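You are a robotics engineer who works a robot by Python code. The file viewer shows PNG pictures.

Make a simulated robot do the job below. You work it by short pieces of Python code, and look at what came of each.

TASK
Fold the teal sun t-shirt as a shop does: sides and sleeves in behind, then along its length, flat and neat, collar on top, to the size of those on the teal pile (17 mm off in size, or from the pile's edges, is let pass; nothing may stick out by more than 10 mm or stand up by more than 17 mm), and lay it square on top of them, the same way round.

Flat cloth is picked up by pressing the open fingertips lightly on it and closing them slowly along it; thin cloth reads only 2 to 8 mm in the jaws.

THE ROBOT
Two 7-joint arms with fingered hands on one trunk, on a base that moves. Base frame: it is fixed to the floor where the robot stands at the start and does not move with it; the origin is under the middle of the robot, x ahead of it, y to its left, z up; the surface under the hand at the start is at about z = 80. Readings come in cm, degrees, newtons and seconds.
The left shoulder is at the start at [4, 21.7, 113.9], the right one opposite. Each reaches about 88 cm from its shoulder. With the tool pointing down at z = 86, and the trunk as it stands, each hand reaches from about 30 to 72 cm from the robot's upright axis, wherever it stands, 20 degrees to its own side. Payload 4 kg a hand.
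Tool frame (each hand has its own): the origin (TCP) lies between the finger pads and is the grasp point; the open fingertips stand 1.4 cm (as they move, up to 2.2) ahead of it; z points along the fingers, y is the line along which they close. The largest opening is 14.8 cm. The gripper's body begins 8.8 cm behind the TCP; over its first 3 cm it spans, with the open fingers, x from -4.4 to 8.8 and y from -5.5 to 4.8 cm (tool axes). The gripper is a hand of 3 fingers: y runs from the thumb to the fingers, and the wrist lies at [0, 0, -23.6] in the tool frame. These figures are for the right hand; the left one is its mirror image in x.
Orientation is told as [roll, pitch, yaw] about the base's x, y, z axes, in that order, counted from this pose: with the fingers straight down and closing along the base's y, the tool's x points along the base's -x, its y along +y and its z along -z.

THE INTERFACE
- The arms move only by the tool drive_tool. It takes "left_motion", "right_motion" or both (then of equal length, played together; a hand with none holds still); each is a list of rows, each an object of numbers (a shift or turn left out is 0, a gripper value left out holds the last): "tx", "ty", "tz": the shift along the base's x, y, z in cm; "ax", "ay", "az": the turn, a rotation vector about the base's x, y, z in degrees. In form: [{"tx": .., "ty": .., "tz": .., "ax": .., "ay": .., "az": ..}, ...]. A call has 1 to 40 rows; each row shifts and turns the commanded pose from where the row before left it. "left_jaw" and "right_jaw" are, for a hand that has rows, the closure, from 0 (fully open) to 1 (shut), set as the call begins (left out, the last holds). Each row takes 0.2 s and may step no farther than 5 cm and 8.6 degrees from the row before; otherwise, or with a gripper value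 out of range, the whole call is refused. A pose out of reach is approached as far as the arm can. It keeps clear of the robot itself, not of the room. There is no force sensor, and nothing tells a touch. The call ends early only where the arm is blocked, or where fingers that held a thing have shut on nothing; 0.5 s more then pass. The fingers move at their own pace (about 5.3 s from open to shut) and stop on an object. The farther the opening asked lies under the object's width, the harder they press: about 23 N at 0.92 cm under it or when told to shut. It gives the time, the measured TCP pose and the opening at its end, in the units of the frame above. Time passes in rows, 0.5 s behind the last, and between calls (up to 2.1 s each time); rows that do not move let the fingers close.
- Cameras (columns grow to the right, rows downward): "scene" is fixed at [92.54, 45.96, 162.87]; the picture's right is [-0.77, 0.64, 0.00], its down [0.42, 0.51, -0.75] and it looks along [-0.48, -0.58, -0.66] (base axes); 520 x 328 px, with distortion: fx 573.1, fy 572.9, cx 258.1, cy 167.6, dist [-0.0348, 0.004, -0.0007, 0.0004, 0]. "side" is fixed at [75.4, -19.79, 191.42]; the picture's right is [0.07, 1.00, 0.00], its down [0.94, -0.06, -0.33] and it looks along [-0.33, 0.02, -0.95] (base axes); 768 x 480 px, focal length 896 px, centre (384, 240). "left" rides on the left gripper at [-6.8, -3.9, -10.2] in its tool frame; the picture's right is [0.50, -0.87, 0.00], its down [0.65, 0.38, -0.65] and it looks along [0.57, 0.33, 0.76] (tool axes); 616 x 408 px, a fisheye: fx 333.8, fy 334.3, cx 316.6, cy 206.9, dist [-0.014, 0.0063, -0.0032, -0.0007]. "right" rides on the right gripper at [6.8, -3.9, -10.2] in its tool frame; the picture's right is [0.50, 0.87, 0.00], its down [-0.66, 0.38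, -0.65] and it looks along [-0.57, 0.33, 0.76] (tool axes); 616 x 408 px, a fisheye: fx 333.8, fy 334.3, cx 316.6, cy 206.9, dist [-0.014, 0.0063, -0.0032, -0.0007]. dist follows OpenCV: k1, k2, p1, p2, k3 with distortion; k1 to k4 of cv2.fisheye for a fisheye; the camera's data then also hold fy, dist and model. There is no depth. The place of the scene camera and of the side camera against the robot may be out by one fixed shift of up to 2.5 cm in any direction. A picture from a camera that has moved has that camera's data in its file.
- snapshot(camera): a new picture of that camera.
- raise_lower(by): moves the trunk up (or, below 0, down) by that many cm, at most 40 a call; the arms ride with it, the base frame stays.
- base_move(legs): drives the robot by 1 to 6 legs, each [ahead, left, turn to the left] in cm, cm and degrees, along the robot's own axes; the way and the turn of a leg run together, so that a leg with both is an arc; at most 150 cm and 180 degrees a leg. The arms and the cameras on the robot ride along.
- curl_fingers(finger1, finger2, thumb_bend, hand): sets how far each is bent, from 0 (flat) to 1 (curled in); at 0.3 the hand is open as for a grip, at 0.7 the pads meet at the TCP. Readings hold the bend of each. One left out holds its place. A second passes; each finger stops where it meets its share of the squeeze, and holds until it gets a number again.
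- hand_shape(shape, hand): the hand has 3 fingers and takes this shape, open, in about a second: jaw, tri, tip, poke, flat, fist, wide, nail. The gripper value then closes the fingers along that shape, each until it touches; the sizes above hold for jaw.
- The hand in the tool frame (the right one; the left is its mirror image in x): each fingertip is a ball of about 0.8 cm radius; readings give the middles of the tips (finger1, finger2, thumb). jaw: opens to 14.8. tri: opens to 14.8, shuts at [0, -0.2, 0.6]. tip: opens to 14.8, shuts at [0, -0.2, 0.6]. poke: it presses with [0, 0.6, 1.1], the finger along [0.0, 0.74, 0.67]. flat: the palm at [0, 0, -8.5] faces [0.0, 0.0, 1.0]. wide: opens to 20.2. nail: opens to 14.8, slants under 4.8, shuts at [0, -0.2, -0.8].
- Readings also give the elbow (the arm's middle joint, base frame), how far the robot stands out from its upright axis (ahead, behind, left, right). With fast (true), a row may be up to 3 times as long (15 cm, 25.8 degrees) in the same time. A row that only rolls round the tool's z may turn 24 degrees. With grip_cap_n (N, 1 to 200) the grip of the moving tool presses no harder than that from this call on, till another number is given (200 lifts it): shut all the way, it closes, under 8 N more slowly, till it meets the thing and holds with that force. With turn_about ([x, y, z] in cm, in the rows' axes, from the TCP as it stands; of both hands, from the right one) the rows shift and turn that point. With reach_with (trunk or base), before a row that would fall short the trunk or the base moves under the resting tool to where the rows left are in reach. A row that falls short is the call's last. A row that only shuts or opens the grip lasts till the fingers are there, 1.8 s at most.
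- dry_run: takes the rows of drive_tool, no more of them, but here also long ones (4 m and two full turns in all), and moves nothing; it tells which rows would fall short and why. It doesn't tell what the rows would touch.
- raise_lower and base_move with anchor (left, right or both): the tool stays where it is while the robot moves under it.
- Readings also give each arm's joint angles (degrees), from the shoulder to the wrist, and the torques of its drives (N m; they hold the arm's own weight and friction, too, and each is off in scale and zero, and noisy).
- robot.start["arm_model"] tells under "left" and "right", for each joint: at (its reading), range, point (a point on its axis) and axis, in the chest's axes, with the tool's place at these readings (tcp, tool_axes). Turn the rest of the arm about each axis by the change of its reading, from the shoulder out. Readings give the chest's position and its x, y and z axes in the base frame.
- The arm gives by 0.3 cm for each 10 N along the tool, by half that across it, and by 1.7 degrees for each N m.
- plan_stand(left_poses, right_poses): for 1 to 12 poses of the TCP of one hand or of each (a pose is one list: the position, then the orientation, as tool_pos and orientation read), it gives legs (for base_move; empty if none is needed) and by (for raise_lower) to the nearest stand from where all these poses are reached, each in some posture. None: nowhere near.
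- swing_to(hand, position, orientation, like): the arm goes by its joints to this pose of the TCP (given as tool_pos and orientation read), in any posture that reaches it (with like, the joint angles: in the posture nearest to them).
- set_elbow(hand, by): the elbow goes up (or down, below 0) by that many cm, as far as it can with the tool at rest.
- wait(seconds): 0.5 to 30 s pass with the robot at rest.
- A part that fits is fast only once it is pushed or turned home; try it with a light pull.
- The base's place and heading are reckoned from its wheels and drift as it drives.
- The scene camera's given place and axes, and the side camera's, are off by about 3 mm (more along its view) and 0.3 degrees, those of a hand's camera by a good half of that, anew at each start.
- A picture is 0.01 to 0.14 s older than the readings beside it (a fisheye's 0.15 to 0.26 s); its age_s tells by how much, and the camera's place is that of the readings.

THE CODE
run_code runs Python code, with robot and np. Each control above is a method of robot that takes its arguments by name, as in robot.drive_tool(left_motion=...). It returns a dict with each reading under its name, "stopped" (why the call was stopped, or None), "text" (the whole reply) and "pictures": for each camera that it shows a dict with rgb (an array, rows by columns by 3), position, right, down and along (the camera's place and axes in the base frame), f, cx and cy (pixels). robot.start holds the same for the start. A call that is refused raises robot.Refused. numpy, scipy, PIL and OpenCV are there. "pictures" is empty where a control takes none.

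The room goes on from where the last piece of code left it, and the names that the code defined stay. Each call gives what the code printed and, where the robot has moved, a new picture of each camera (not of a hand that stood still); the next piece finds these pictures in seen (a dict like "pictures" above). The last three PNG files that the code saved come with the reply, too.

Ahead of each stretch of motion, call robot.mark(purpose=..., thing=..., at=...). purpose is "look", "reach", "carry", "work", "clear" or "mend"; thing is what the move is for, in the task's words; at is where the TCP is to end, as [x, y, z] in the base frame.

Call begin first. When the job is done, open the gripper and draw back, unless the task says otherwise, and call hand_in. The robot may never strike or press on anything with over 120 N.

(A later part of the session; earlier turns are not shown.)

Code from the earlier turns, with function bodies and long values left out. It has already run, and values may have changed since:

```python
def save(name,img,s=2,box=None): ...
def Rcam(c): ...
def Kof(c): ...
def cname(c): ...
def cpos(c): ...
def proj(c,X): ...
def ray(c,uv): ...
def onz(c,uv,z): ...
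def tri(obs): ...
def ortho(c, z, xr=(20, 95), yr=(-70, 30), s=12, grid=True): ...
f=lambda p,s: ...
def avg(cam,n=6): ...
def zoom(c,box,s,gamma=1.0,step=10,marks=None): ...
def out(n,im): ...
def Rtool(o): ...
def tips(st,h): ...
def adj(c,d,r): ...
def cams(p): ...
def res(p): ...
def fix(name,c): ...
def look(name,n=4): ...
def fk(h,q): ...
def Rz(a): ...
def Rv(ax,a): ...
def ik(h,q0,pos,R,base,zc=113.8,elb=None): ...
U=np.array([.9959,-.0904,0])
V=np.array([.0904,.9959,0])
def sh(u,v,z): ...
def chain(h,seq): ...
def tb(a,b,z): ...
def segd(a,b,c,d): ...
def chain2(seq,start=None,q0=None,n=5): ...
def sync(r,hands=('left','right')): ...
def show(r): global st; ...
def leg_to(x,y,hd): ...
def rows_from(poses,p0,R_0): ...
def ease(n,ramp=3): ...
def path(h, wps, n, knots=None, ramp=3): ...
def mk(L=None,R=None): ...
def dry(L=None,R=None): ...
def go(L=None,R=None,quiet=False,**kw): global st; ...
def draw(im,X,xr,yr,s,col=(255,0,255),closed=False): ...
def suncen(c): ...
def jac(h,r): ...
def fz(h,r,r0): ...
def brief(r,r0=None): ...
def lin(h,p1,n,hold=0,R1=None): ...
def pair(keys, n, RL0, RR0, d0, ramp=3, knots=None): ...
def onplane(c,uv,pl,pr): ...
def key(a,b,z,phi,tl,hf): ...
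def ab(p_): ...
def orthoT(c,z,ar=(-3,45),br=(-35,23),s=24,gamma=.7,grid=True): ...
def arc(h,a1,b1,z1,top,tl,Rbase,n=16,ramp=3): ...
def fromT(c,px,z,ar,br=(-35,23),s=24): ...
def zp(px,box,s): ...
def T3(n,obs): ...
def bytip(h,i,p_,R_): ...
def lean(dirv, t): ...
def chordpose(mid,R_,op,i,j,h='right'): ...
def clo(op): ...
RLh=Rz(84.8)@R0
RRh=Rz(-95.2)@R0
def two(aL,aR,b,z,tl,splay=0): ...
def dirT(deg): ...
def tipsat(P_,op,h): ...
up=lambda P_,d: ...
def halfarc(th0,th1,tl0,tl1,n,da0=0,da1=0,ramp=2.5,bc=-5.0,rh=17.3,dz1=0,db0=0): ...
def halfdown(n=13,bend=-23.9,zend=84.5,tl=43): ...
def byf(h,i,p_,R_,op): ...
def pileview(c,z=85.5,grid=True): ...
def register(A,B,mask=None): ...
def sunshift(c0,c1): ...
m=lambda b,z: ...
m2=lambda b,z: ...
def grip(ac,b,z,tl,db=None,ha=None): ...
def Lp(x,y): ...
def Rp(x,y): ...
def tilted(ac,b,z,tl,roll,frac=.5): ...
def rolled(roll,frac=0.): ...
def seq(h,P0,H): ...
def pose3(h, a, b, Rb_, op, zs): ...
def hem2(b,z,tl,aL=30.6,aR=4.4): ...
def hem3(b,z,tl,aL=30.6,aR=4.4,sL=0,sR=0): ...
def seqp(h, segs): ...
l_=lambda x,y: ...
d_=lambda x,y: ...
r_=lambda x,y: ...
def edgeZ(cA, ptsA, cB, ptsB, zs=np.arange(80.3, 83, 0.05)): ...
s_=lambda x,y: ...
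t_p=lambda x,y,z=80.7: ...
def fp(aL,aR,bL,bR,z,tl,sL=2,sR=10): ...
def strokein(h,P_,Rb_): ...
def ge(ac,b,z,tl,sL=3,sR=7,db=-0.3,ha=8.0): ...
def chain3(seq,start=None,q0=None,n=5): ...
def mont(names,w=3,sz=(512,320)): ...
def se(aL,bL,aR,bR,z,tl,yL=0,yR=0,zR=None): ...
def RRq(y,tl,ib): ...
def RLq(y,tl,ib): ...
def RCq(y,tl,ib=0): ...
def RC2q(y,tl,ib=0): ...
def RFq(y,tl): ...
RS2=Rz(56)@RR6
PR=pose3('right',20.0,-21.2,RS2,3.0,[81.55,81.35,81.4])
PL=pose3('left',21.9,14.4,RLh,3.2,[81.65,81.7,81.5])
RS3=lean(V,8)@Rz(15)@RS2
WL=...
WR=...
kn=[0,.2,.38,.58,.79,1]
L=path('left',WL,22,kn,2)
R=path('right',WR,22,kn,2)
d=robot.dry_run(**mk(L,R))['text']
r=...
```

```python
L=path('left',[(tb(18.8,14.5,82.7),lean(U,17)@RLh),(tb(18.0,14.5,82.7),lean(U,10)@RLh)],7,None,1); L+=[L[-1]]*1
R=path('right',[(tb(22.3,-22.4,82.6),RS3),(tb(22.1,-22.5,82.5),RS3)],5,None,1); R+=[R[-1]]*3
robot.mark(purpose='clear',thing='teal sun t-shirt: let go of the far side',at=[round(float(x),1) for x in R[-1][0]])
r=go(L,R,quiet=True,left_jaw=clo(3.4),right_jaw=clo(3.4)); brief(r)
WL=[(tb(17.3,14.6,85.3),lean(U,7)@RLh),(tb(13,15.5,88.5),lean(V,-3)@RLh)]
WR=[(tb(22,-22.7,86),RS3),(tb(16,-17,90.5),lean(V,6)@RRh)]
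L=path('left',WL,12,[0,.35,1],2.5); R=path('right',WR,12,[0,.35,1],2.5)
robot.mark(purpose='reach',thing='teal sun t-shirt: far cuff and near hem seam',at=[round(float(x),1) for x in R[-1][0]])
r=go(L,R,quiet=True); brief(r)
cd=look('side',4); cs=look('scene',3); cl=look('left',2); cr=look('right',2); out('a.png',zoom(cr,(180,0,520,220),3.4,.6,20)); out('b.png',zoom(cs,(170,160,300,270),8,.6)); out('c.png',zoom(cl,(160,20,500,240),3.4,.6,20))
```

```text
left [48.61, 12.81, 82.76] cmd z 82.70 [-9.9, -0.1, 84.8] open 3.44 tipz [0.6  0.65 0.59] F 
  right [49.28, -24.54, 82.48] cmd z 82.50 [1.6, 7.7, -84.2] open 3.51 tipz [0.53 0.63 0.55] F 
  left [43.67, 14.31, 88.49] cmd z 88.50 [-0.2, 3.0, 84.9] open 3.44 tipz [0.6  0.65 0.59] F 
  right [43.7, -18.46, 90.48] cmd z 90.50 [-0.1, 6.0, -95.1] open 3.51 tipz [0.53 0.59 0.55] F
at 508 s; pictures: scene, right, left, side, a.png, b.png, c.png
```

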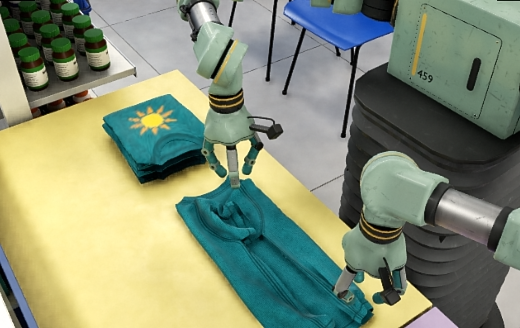

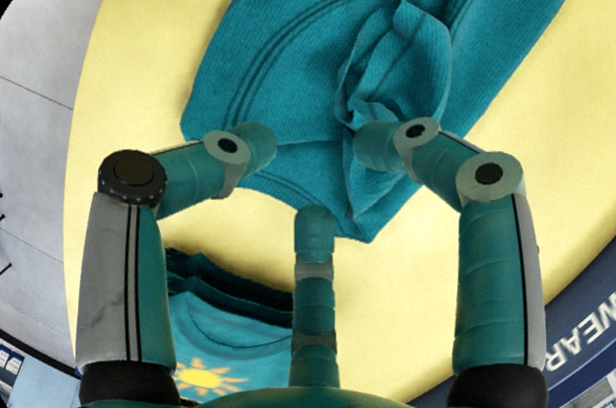

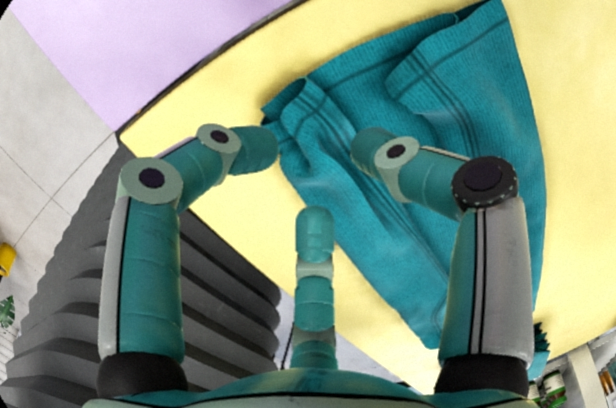

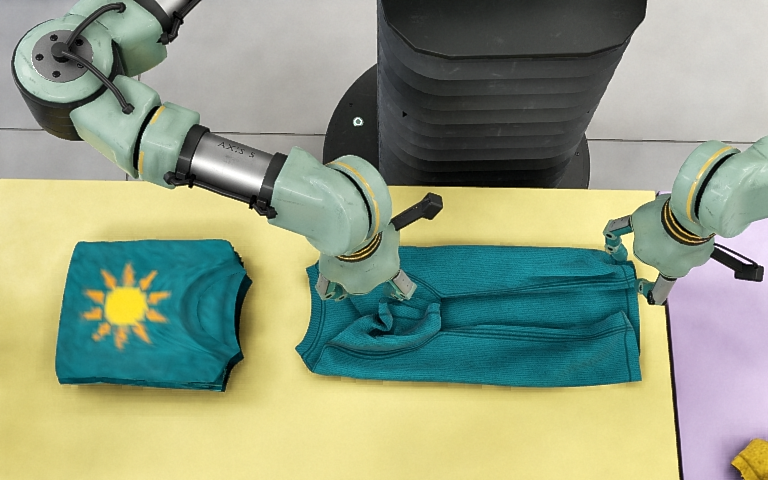

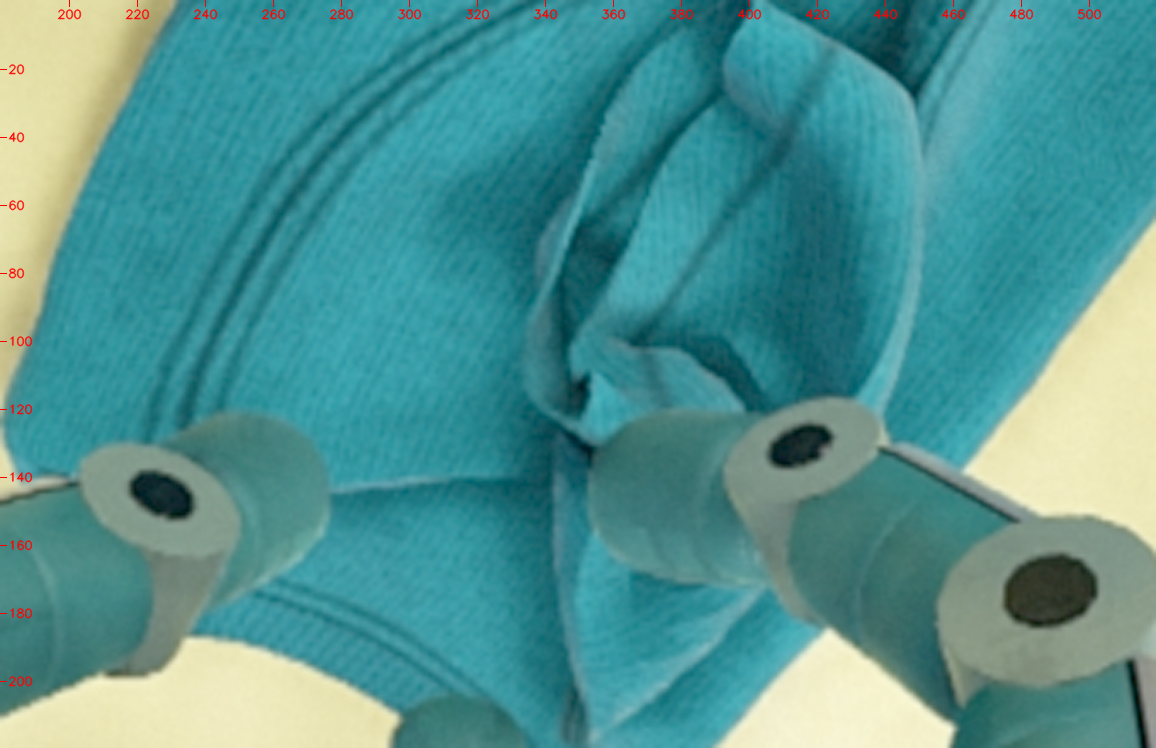

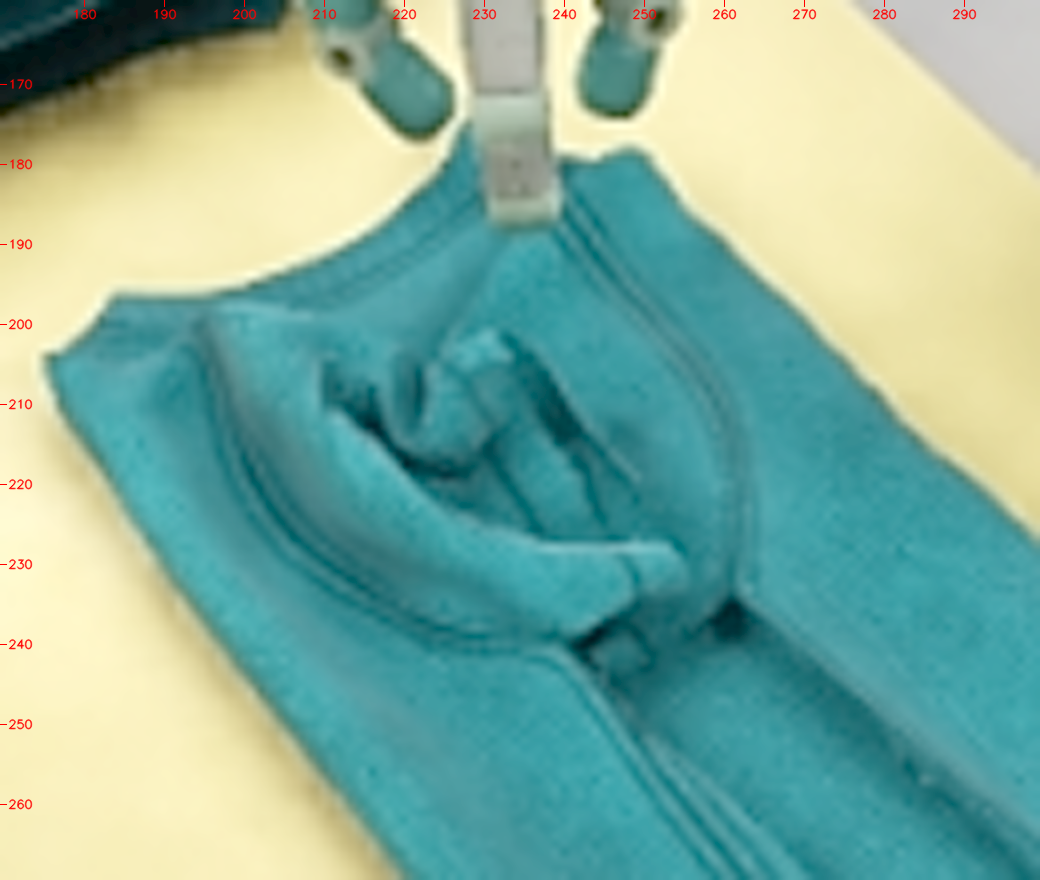

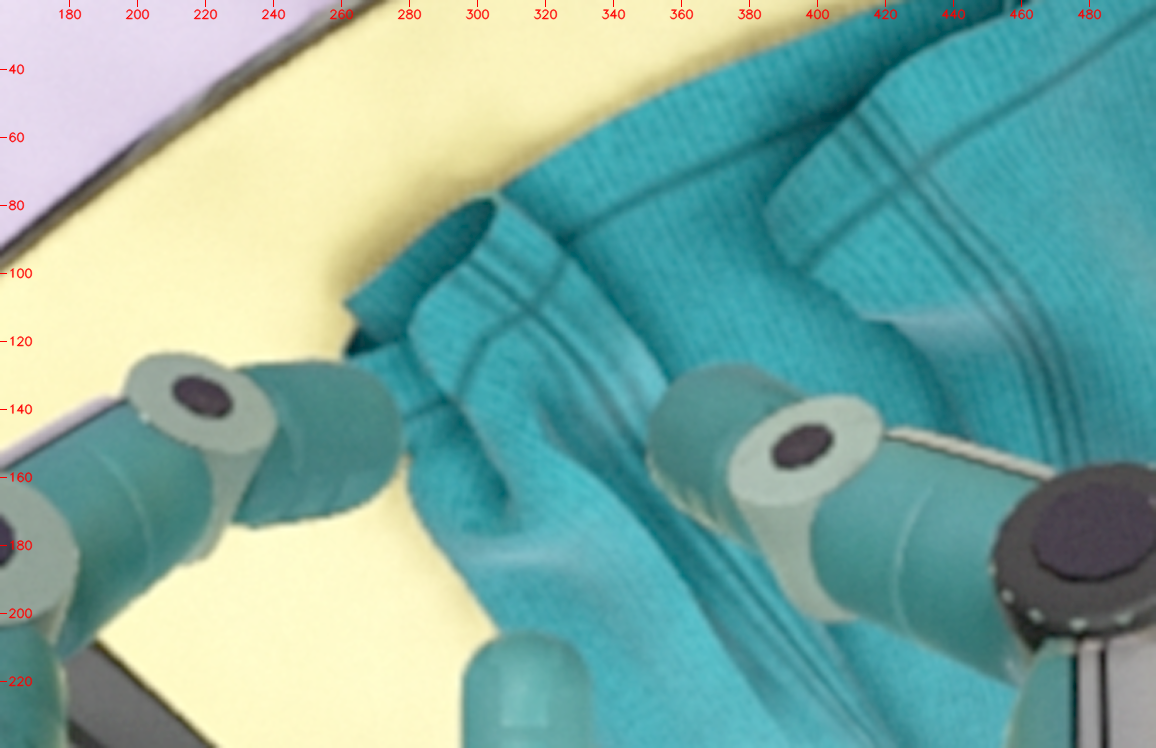

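```python
out('a.png',zoom(cd,(320,270,460,370),8,.6))
T3('corner',[(cs,(231,202)),(cr,(351,103)),(cd,(381,304))])
T3('corner2',[(cs,(226,205)),(cr,(352,122))])
T3('cuff bottom',[(cs,(253,228)),(cr,(402,3)),(cd,(438,304))])
T3('ridge',[(cs,(222,221)),(cr,(449,75))])
T3('under lip',[(cs,(242,213)),(cr,(350,60))])
print(ab(onz(cl,(314,110),82.3)),ab(onz(cl,(306,77),82.3)),ab(onz(cl,(262,108),80.8)))
```

```text
corner [ 17.44 -15.29  84.58] [0.34, 0.57, 0.27]
corner2 [ 18.22 -15.99  83.83] [0.21, 0.21]
cuff bottom [17.   -8.6  83.27] [0.14, 0.14, 0.17]
ridge [ 21.3  -11.16  85.12] [0.89, 0.89]
under lip [ 16.42 -13.08  83.1 ] [0.22, 0.22]
[13.04 15.38 82.3 ] [13.66 17.26 82.3 ] [10.16 16.44 80.8 ]
at 508 s; pictures: a.png
```

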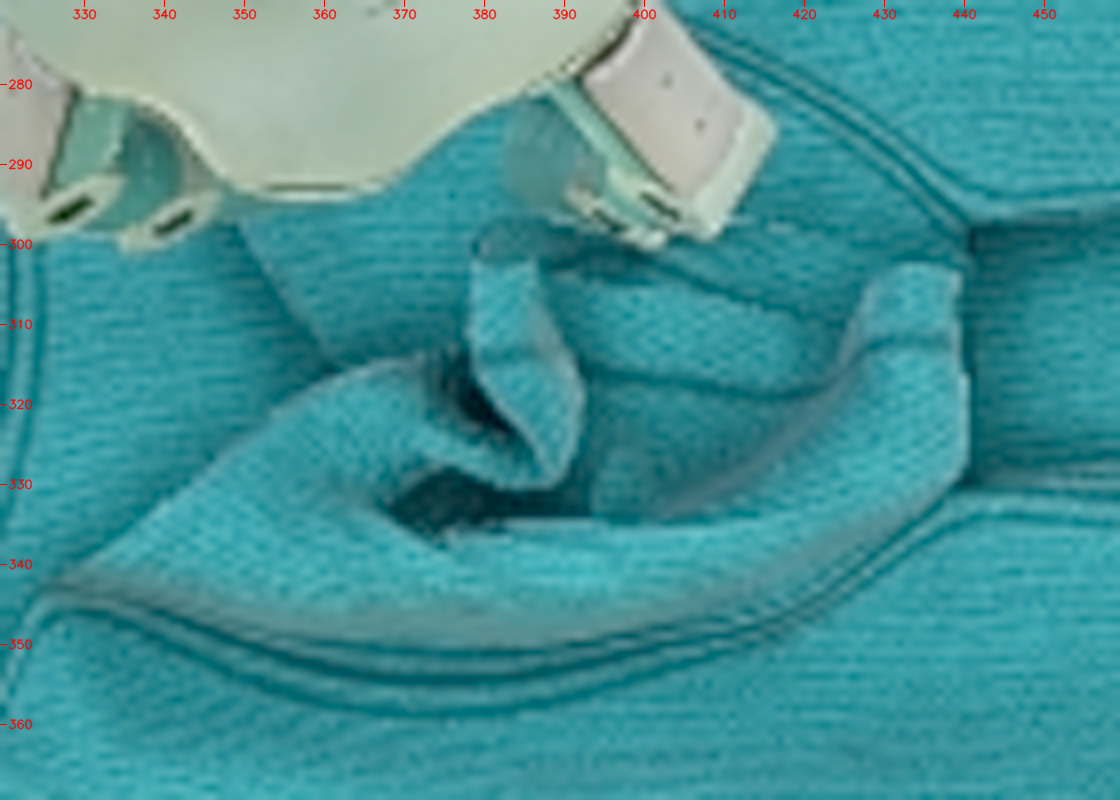

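```python
PR=pose3('right',17.7,-15.2,RRh,3.4,[83.4,83.4,83.2]); PL=pose3('left',13.0,14.7,RLh,3.0,[81.8,81.8,81.4])
print(tipsat(PL,3.0,'left'),tipsat(PR,3.4,'right'))
L=path('left',[up(PL,3),PL],10,[0,.55,1],2); R=path('right',[up(PR,3),PR],10,[0,.55,1],2)
d=robot.dry_run(**mk(L,R))['text']; print(d[:300])
if d.startswith('every'):
    robot.mark(purpose='reach',thing='teal sun t-shirt: far cuff and near hem seam',at=[round(float(x),1) for x in R[-1][0]])
    r=go(L,R,quiet=True,left_jaw=clo(3.0)); brief(r); print(tips(r,'left')[:,2],tips(r,'right')[:,2])
    cl=look('left',2); cr=look('right',2)
    out('b.png',zoom(cl,(200,60,440,260),4,.6,20)); out('c.png',zoom(cr,(200,60,440,260),4,.6,20))
```

```text
[[11.86 16.69 81.8 ]
 [11.86 12.71 81.8 ]
 [15.28 14.7  81.4 ]] [[ 18.95 -13.04  83.4 ]
 [ 18.95 -17.37  83.4 ]
 [ 15.2  -15.2   83.2 ]]
every row is in reach
left fingertips at the last pose, as now bent (base frame): [[42.6, 15.8, 81.8], [42.1, 11.4, 81.8], [46.1, 13.2, 81.4]]
right fingertips at the last pose, as now bent (base frame): [[47.0, -14.8, 83.4], [46.5, -19.1, 83.4], [43.1, -16.6, 83.2]]
  left [43.67, 13.47, 82.31] cmd z 82.26 [6.7, -0.2, 84.5] open 2.93 tipz [0.63 0.6  0.56] F 
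  right [45.51, -16.82, 83.88] cmd z 83.93 [2.9, 0.1, -95.0] open 3.51 tipz [0.53 0.59 0.55] F 
[81.82 81.84 81.47] [83.42 83.35 83.2 ]
at 511 s; pictures: scene, right, left, side, b.png, c.png
```

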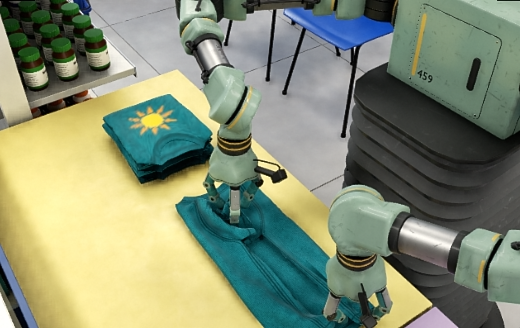

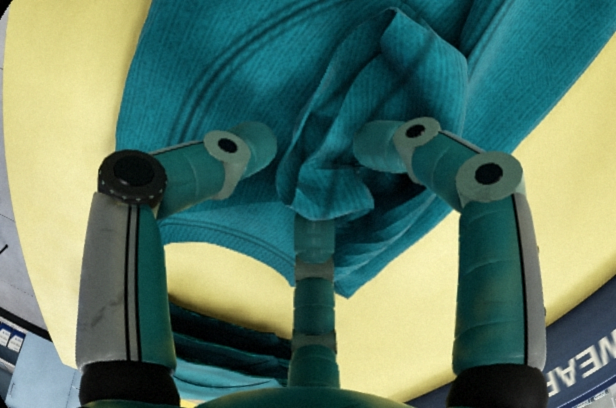

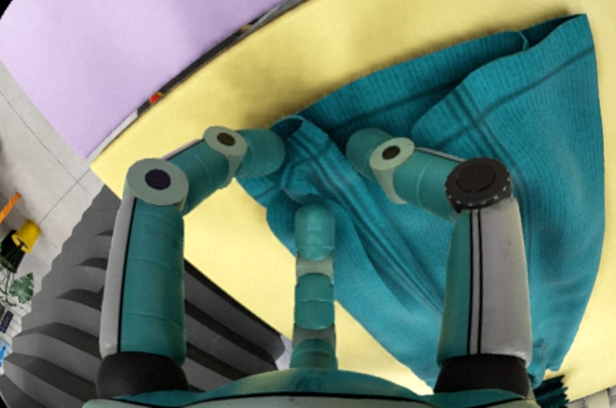

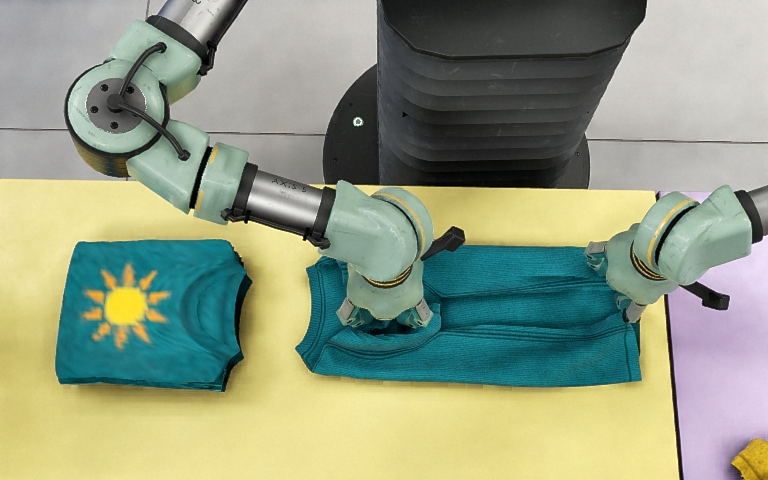

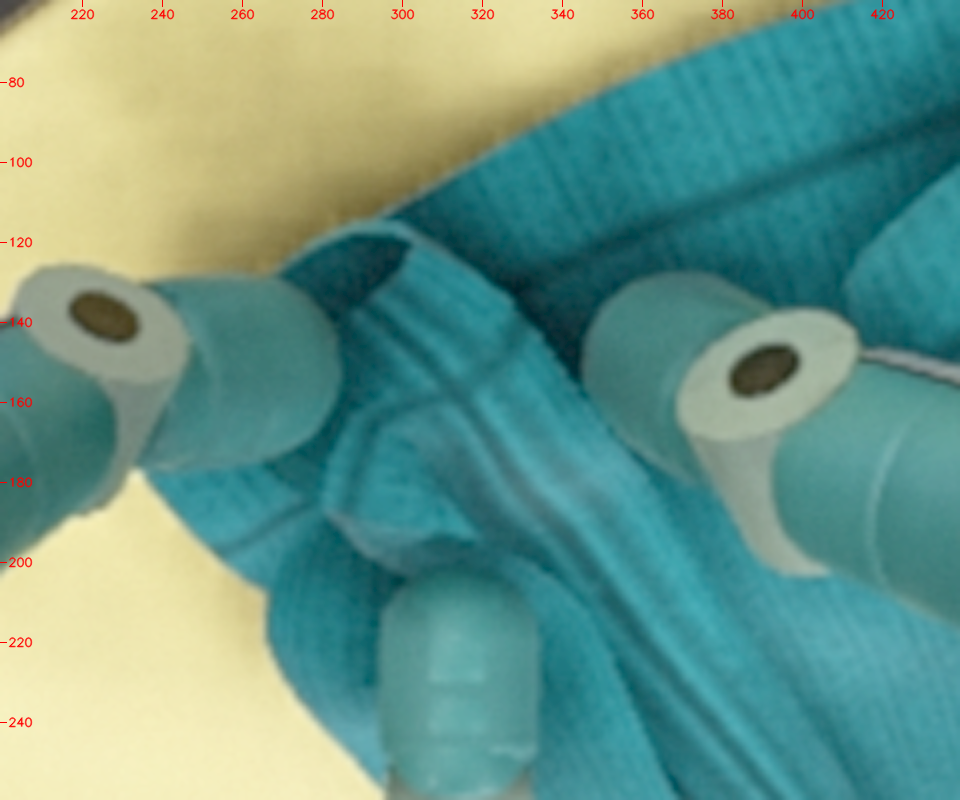

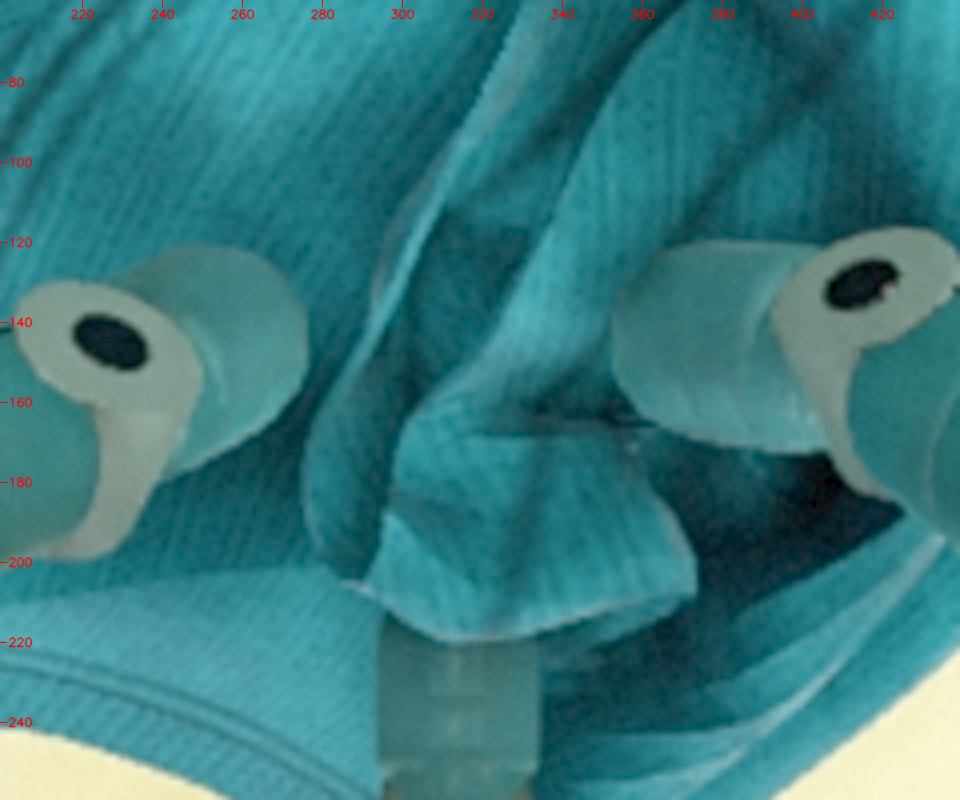

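```python
L=lin('left',PL[0]+[0,0,-0.05],1,7); R=lin('right',PR[0]+[0,0,-0.25],2,6)
r=go(L,R,quiet=True,left_jaw=1,right_jaw=1); print(r['left_fingertips'],r['right_fingertips'])
WR=[(tb(15.5,-15.2,85.2),lean(U,5)@Rz(-8)@RRh),(tb(11.6,-15.0,83.5),lean(U,14)@Rz(-20)@RRh)]
WL=[(tb(14,14.7,83.8),lean(U,-8)@RLh),(tb(16.3,14.7,82.6),lean(U,-14)@RLh)]
L=path('left',WL,12,[0,.45,1],2.5); R=path('right',WR,12,[0,.45,1],2.5)
d=robot.dry_run(**mk(L,R))['text']; print(d[:300])
if d.startswith('every'):
    robot.mark(purpose='work',thing='teal sun t-shirt: draw the far sleeve and near hem flap flat',at=[round(float(x),1) for x in R[-1][0]])
    r=go(L,R,quiet=True); brief(r)
    cd=look('side',4); cs=look('scene',3); out('a.png',orthoT(cd,81.2,(0,35),(-32,23),21)); out('b.png',zoom(cs,(140,130,420,328),4,.7))
```

```text
[[-0.47, 0.48, 0.84], [0.54, 0.55, 0.7], [0.0, -0.16, 0.67]] [[0.73, 0.42, 0.78], [-0.74, 0.48, 0.77], [0.02, -0.71, 0.68]]
every row is in reach
left fingertips at the last pose, as now bent (base frame): [[46.2, 13.8, 82.0], [46.1, 12.7, 82.1], [46.9, 13.2, 82.0]]
right fingertips at the last pose, as now bent (base frame): [[40.5, -15.6, 82.9], [39.8, -17.0, 82.8], [39.0, -15.8, 82.7]]
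  left [46.89, 13.16, 82.61] cmd z 82.60 [14.0, -0.3, 84.5] open 0.0 tipz [0.73 0.61 0.67] F 
  right [39.5, -16.09, 83.55] cmd z 83.50 [13.2, 4.8, -114.4] open 0.0 tipz [0.78 0.79 0.68] F
at 517 s; pictures: scene, right, left, side, a.png, b.png
```

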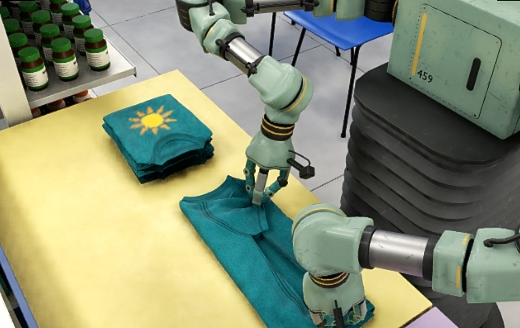

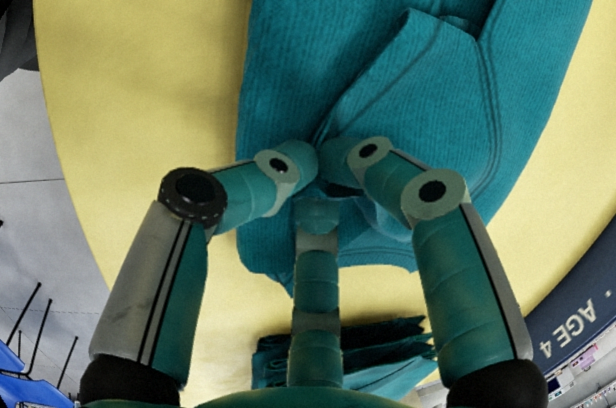

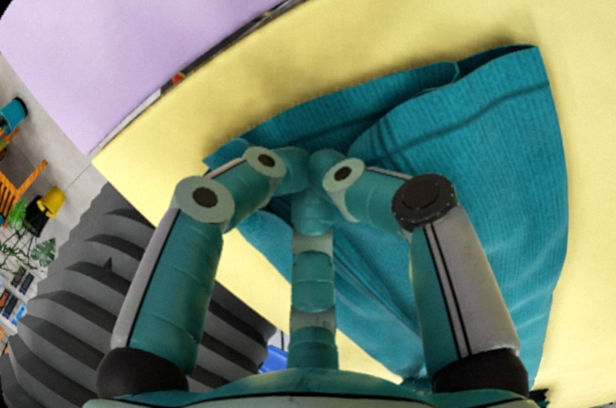

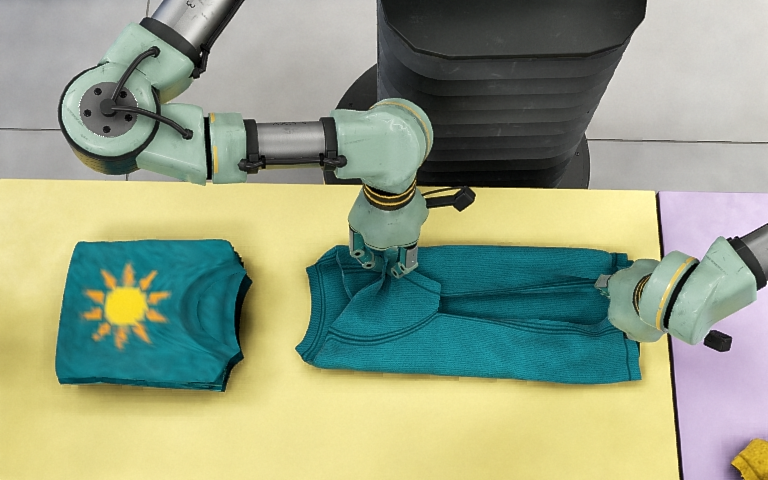

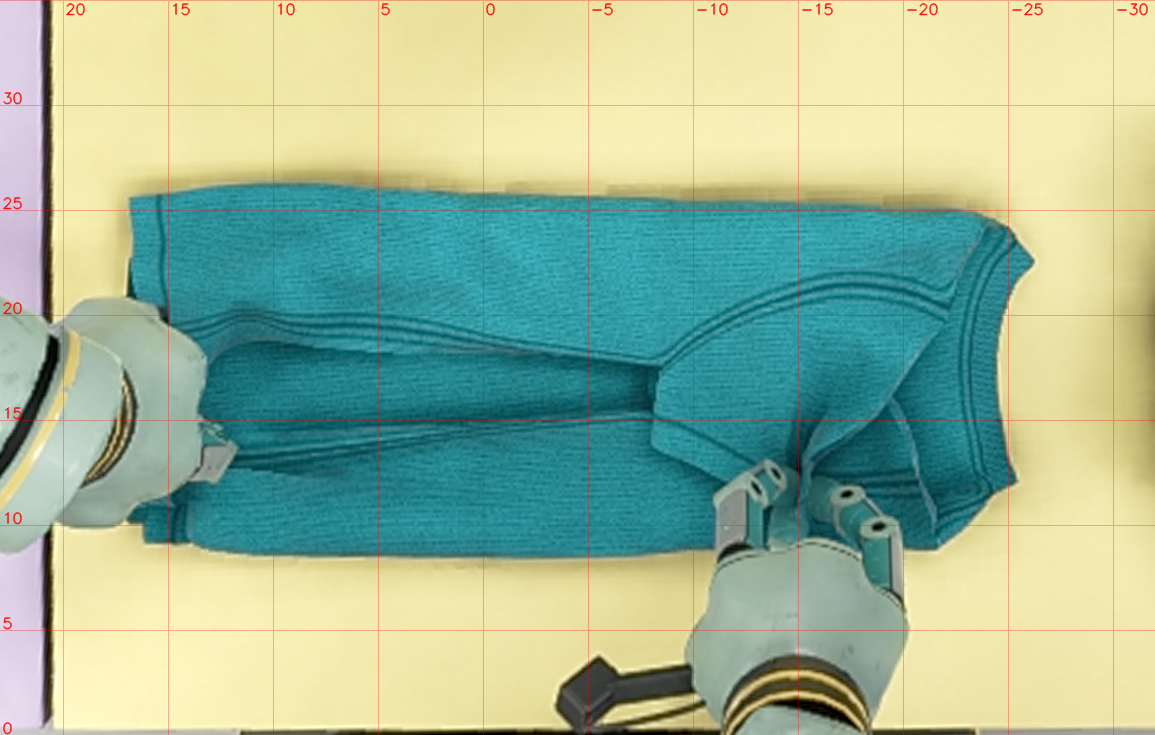

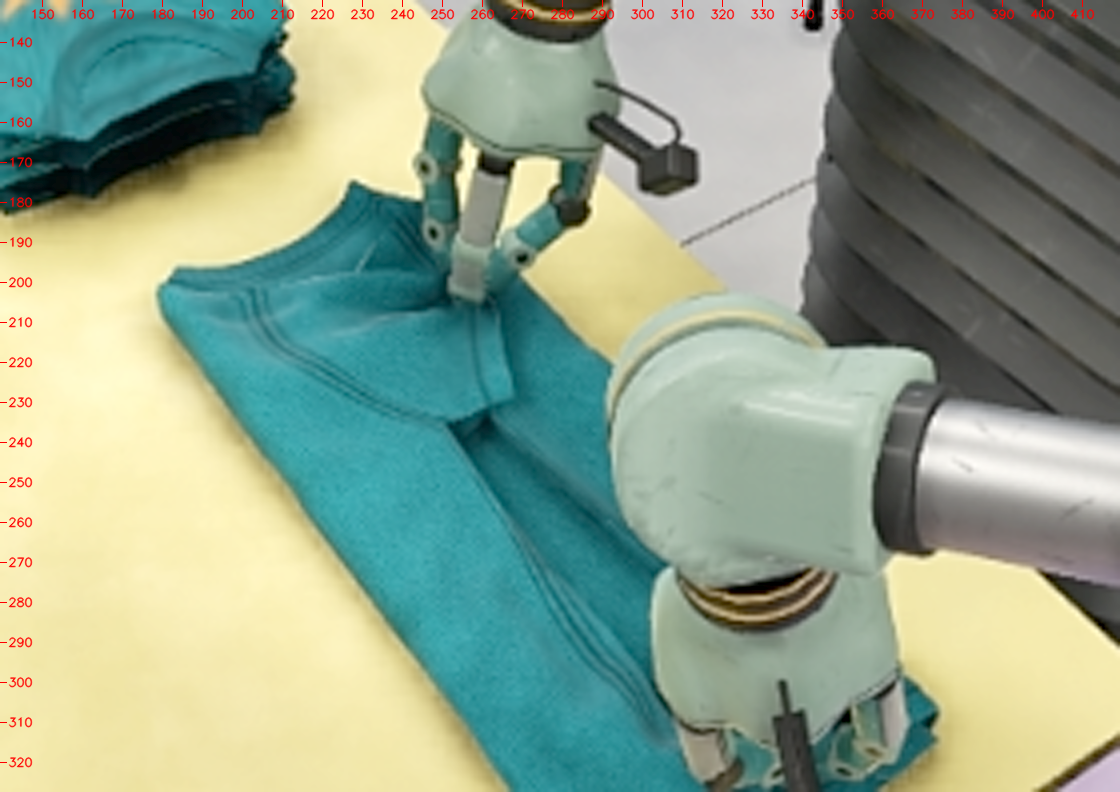

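```python
cl=look('left',3); out('b.png',zoom(cl,(180,60,460,300),4,.6,20)); out('a.png',zoom(cd,(560,230,680,400),6,.6))
```

```text
at 519 s; pictures: b.png, a.png
```

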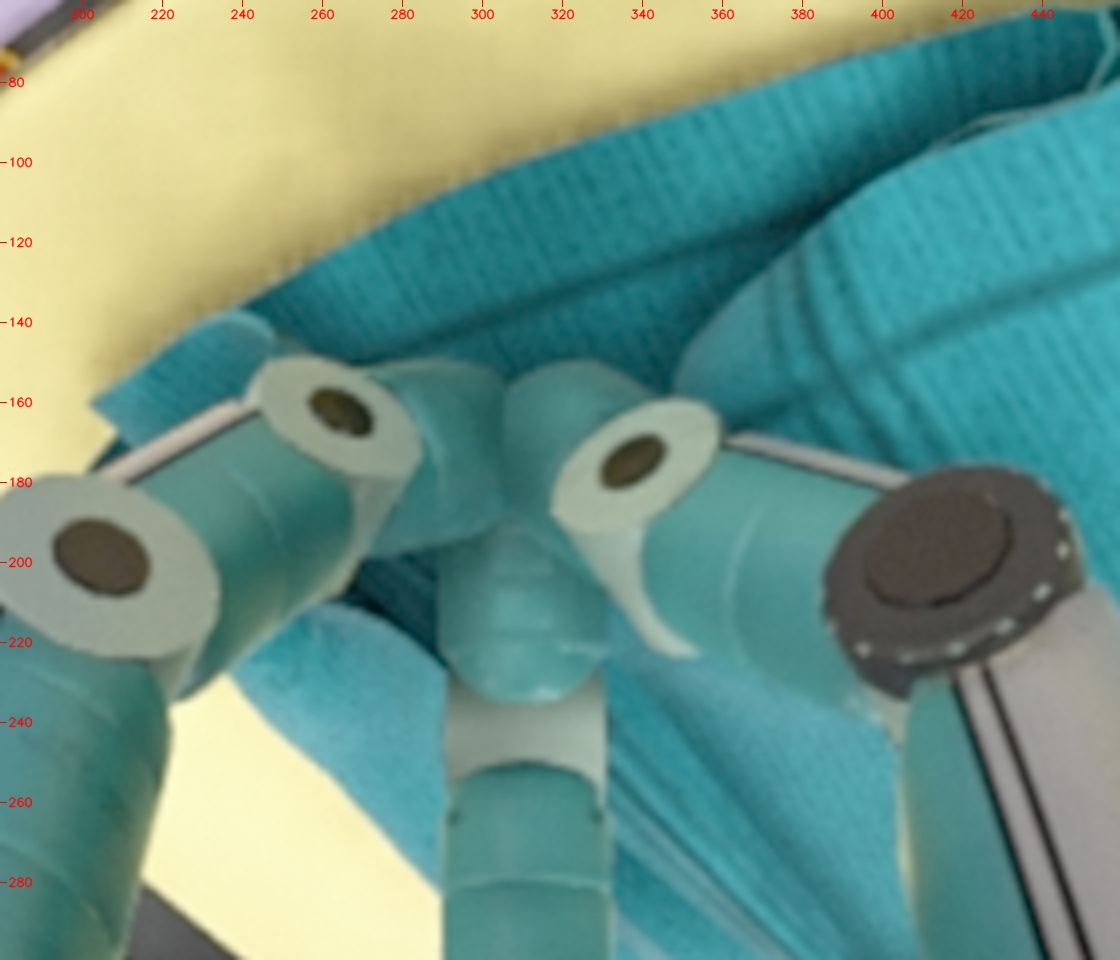

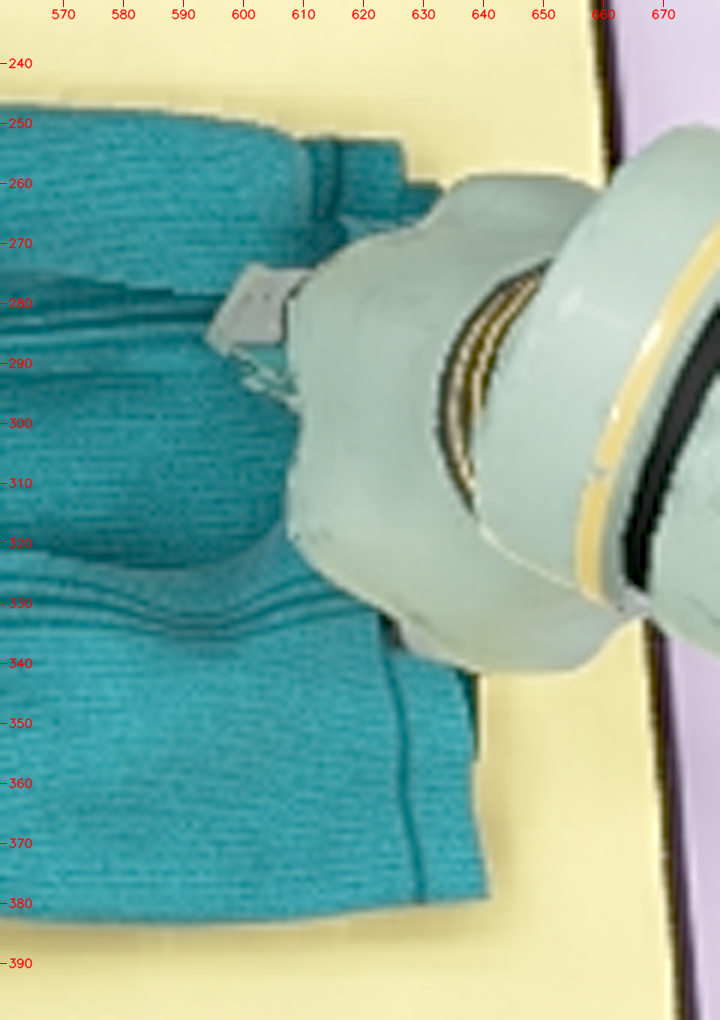

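```python
RR_=lean(U,14)@Rz(-20)@RRh
R=path('right',[(tb(12.0,-15.2,83.2),lean(U,10)@Rz(-20)@RRh),(tb(11.8,-15.3,83.1),lean(U,7)@Rz(-20)@RRh)],6,None,1); R+=[R[-1]]*3
L=path('left',[(tb(15.8,14.8,85.5),lean(U,-8)@RLh),(tb(13,15,87),RLh)],9,None,2)
robot.mark(purpose='mend',thing='teal sun t-shirt: let go of the cuff, regrip the near hem seam',at=[round(float(x),1) for x in L[-1][0]])
r=go(L,R,quiet=True,left_jaw=clo(3.6),right_jaw=clo(3.8)); brief(r)
cl=look('left',3); cd=look('side',3); out('b.png',zoom(cl,(180,40,460,280),4,.6,20)); out('a.png',zoom(cd,(560,230,680,400),6,.6))
```

```text
left [43.64, 13.76, 87.06] cmd z 87.00 [-0.1, 0.0, 84.5] open 3.72 tipz [0.54 0.61 0.62] F 
  right [39.69, -16.38, 83.1] cmd z 83.10 [6.6, 2.6, -115.1] open 3.95 tipz [0.52 0.59 0.55] F
at 521 s; pictures: scene, right, left, side, b.png, a.png
```

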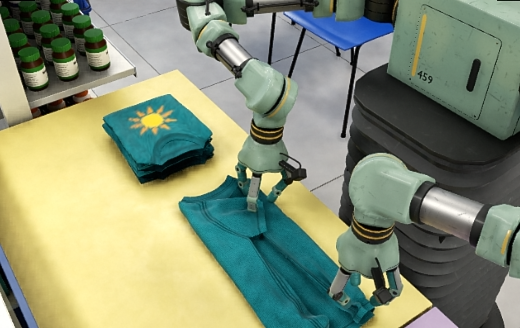

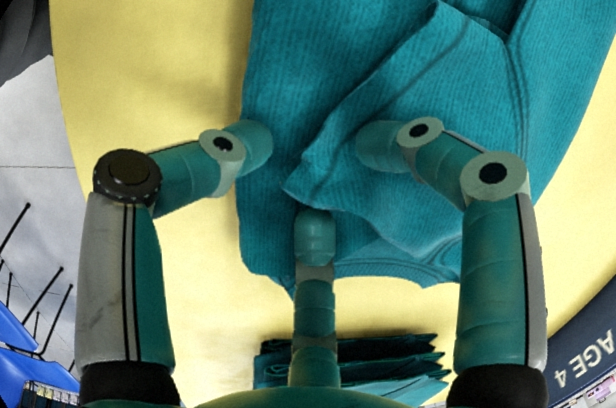

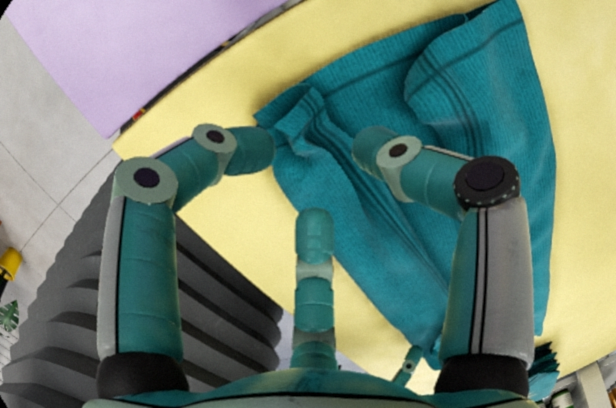

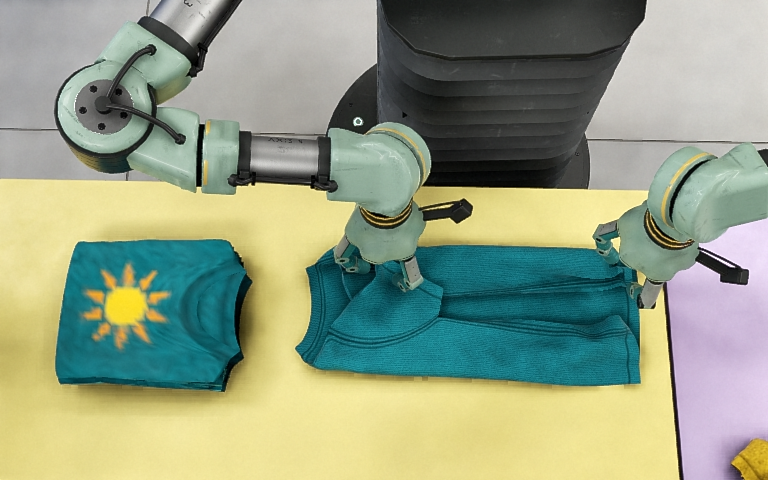

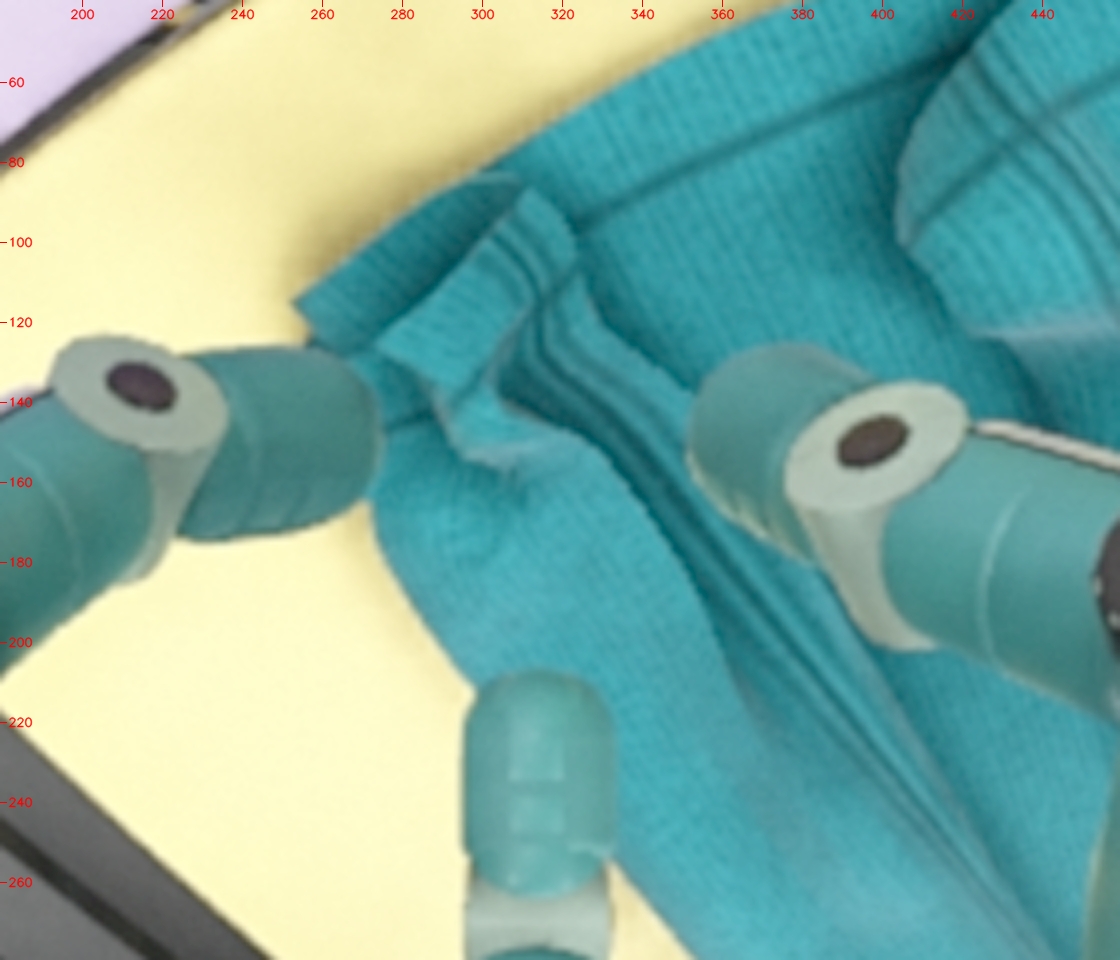

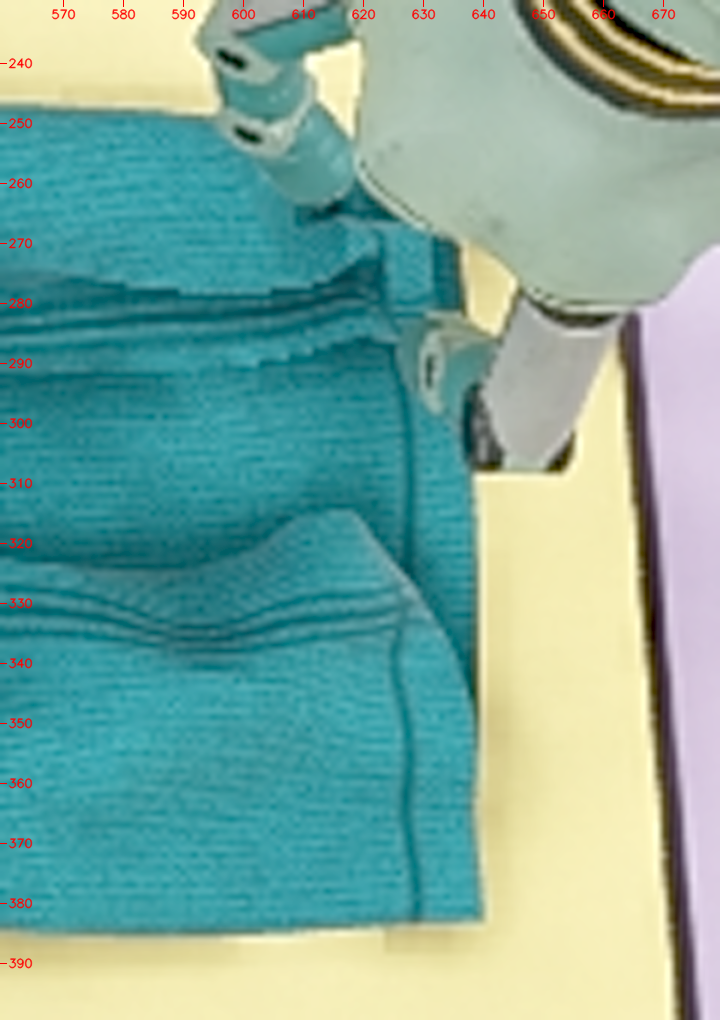

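```python
PL=pose3('left',14.0,12.6,RLh,3.2,[81.33,81.33,81.27]); print(tipsat(PL,3.2,'left'))
L=path('left',[up(PL,2.5),PL],12,[0,.55,1],2)
R=path('right',[(tb(11.3,-15.4,86),lean(U,5)@Rz(-18)@RRh),(tb(9,-10,91),lean(V,5)@lean(U,3)@RRh)],12,[0,.35,1],2)
d=robot.dry_run(**mk(L,R))['text']; print(d[:300])
robot.mark(purpose='mend',thing='teal sun t-shirt: pinch the near hem seam',at=[round(float(x),1) for x in L[-1][0]])
r=go(L,R,quiet=True,left_jaw=clo(3.2)); brief(r); print(tips(r,'left')[:,2])
L=lin('left',PL[0],1,7)
r=go(L,None,quiet=True,left_jaw=1); print(r['left_fingertips'])
cl=look('left',2); out('b.png',zoom(cl,(180,40,460,280),4,.6,20))
```

```text
[[12.8  14.68 81.33]
 [12.8  10.52 81.33]
 [16.4  12.6  81.27]]
every row is in reach
left fingertips at the last pose, as now bent (base frame): [[43.3, 13.7, 81.5], [42.9, 9.1, 81.3], [47.0, 11.1, 81.3]]
right fingertips at the last pose, as now bent (base frame): [[38.9, -8.6, 90.8], [38.6, -13.2, 90.3], [34.7, -10.5, 90.3]]
  left [44.4, 11.28, 81.98] cmd z 81.91 [0.9, 0.0, 84.5] open 3.35 tipz [0.64 0.51 0.61] F 
  right [37.37, -10.85, 91.04] cmd z 91.00 [3.0, 5.0, -95.2] open 3.95 tipz [0.52 0.59 0.55] F 
[81.36 81.49 81.33]
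[[-0.75, 0.38, 0.72], [0.76, 0.42, 0.66], [0.01, -0.42, 0.65]]
at 528 s; pictures: scene, right, left, side, b.png
```

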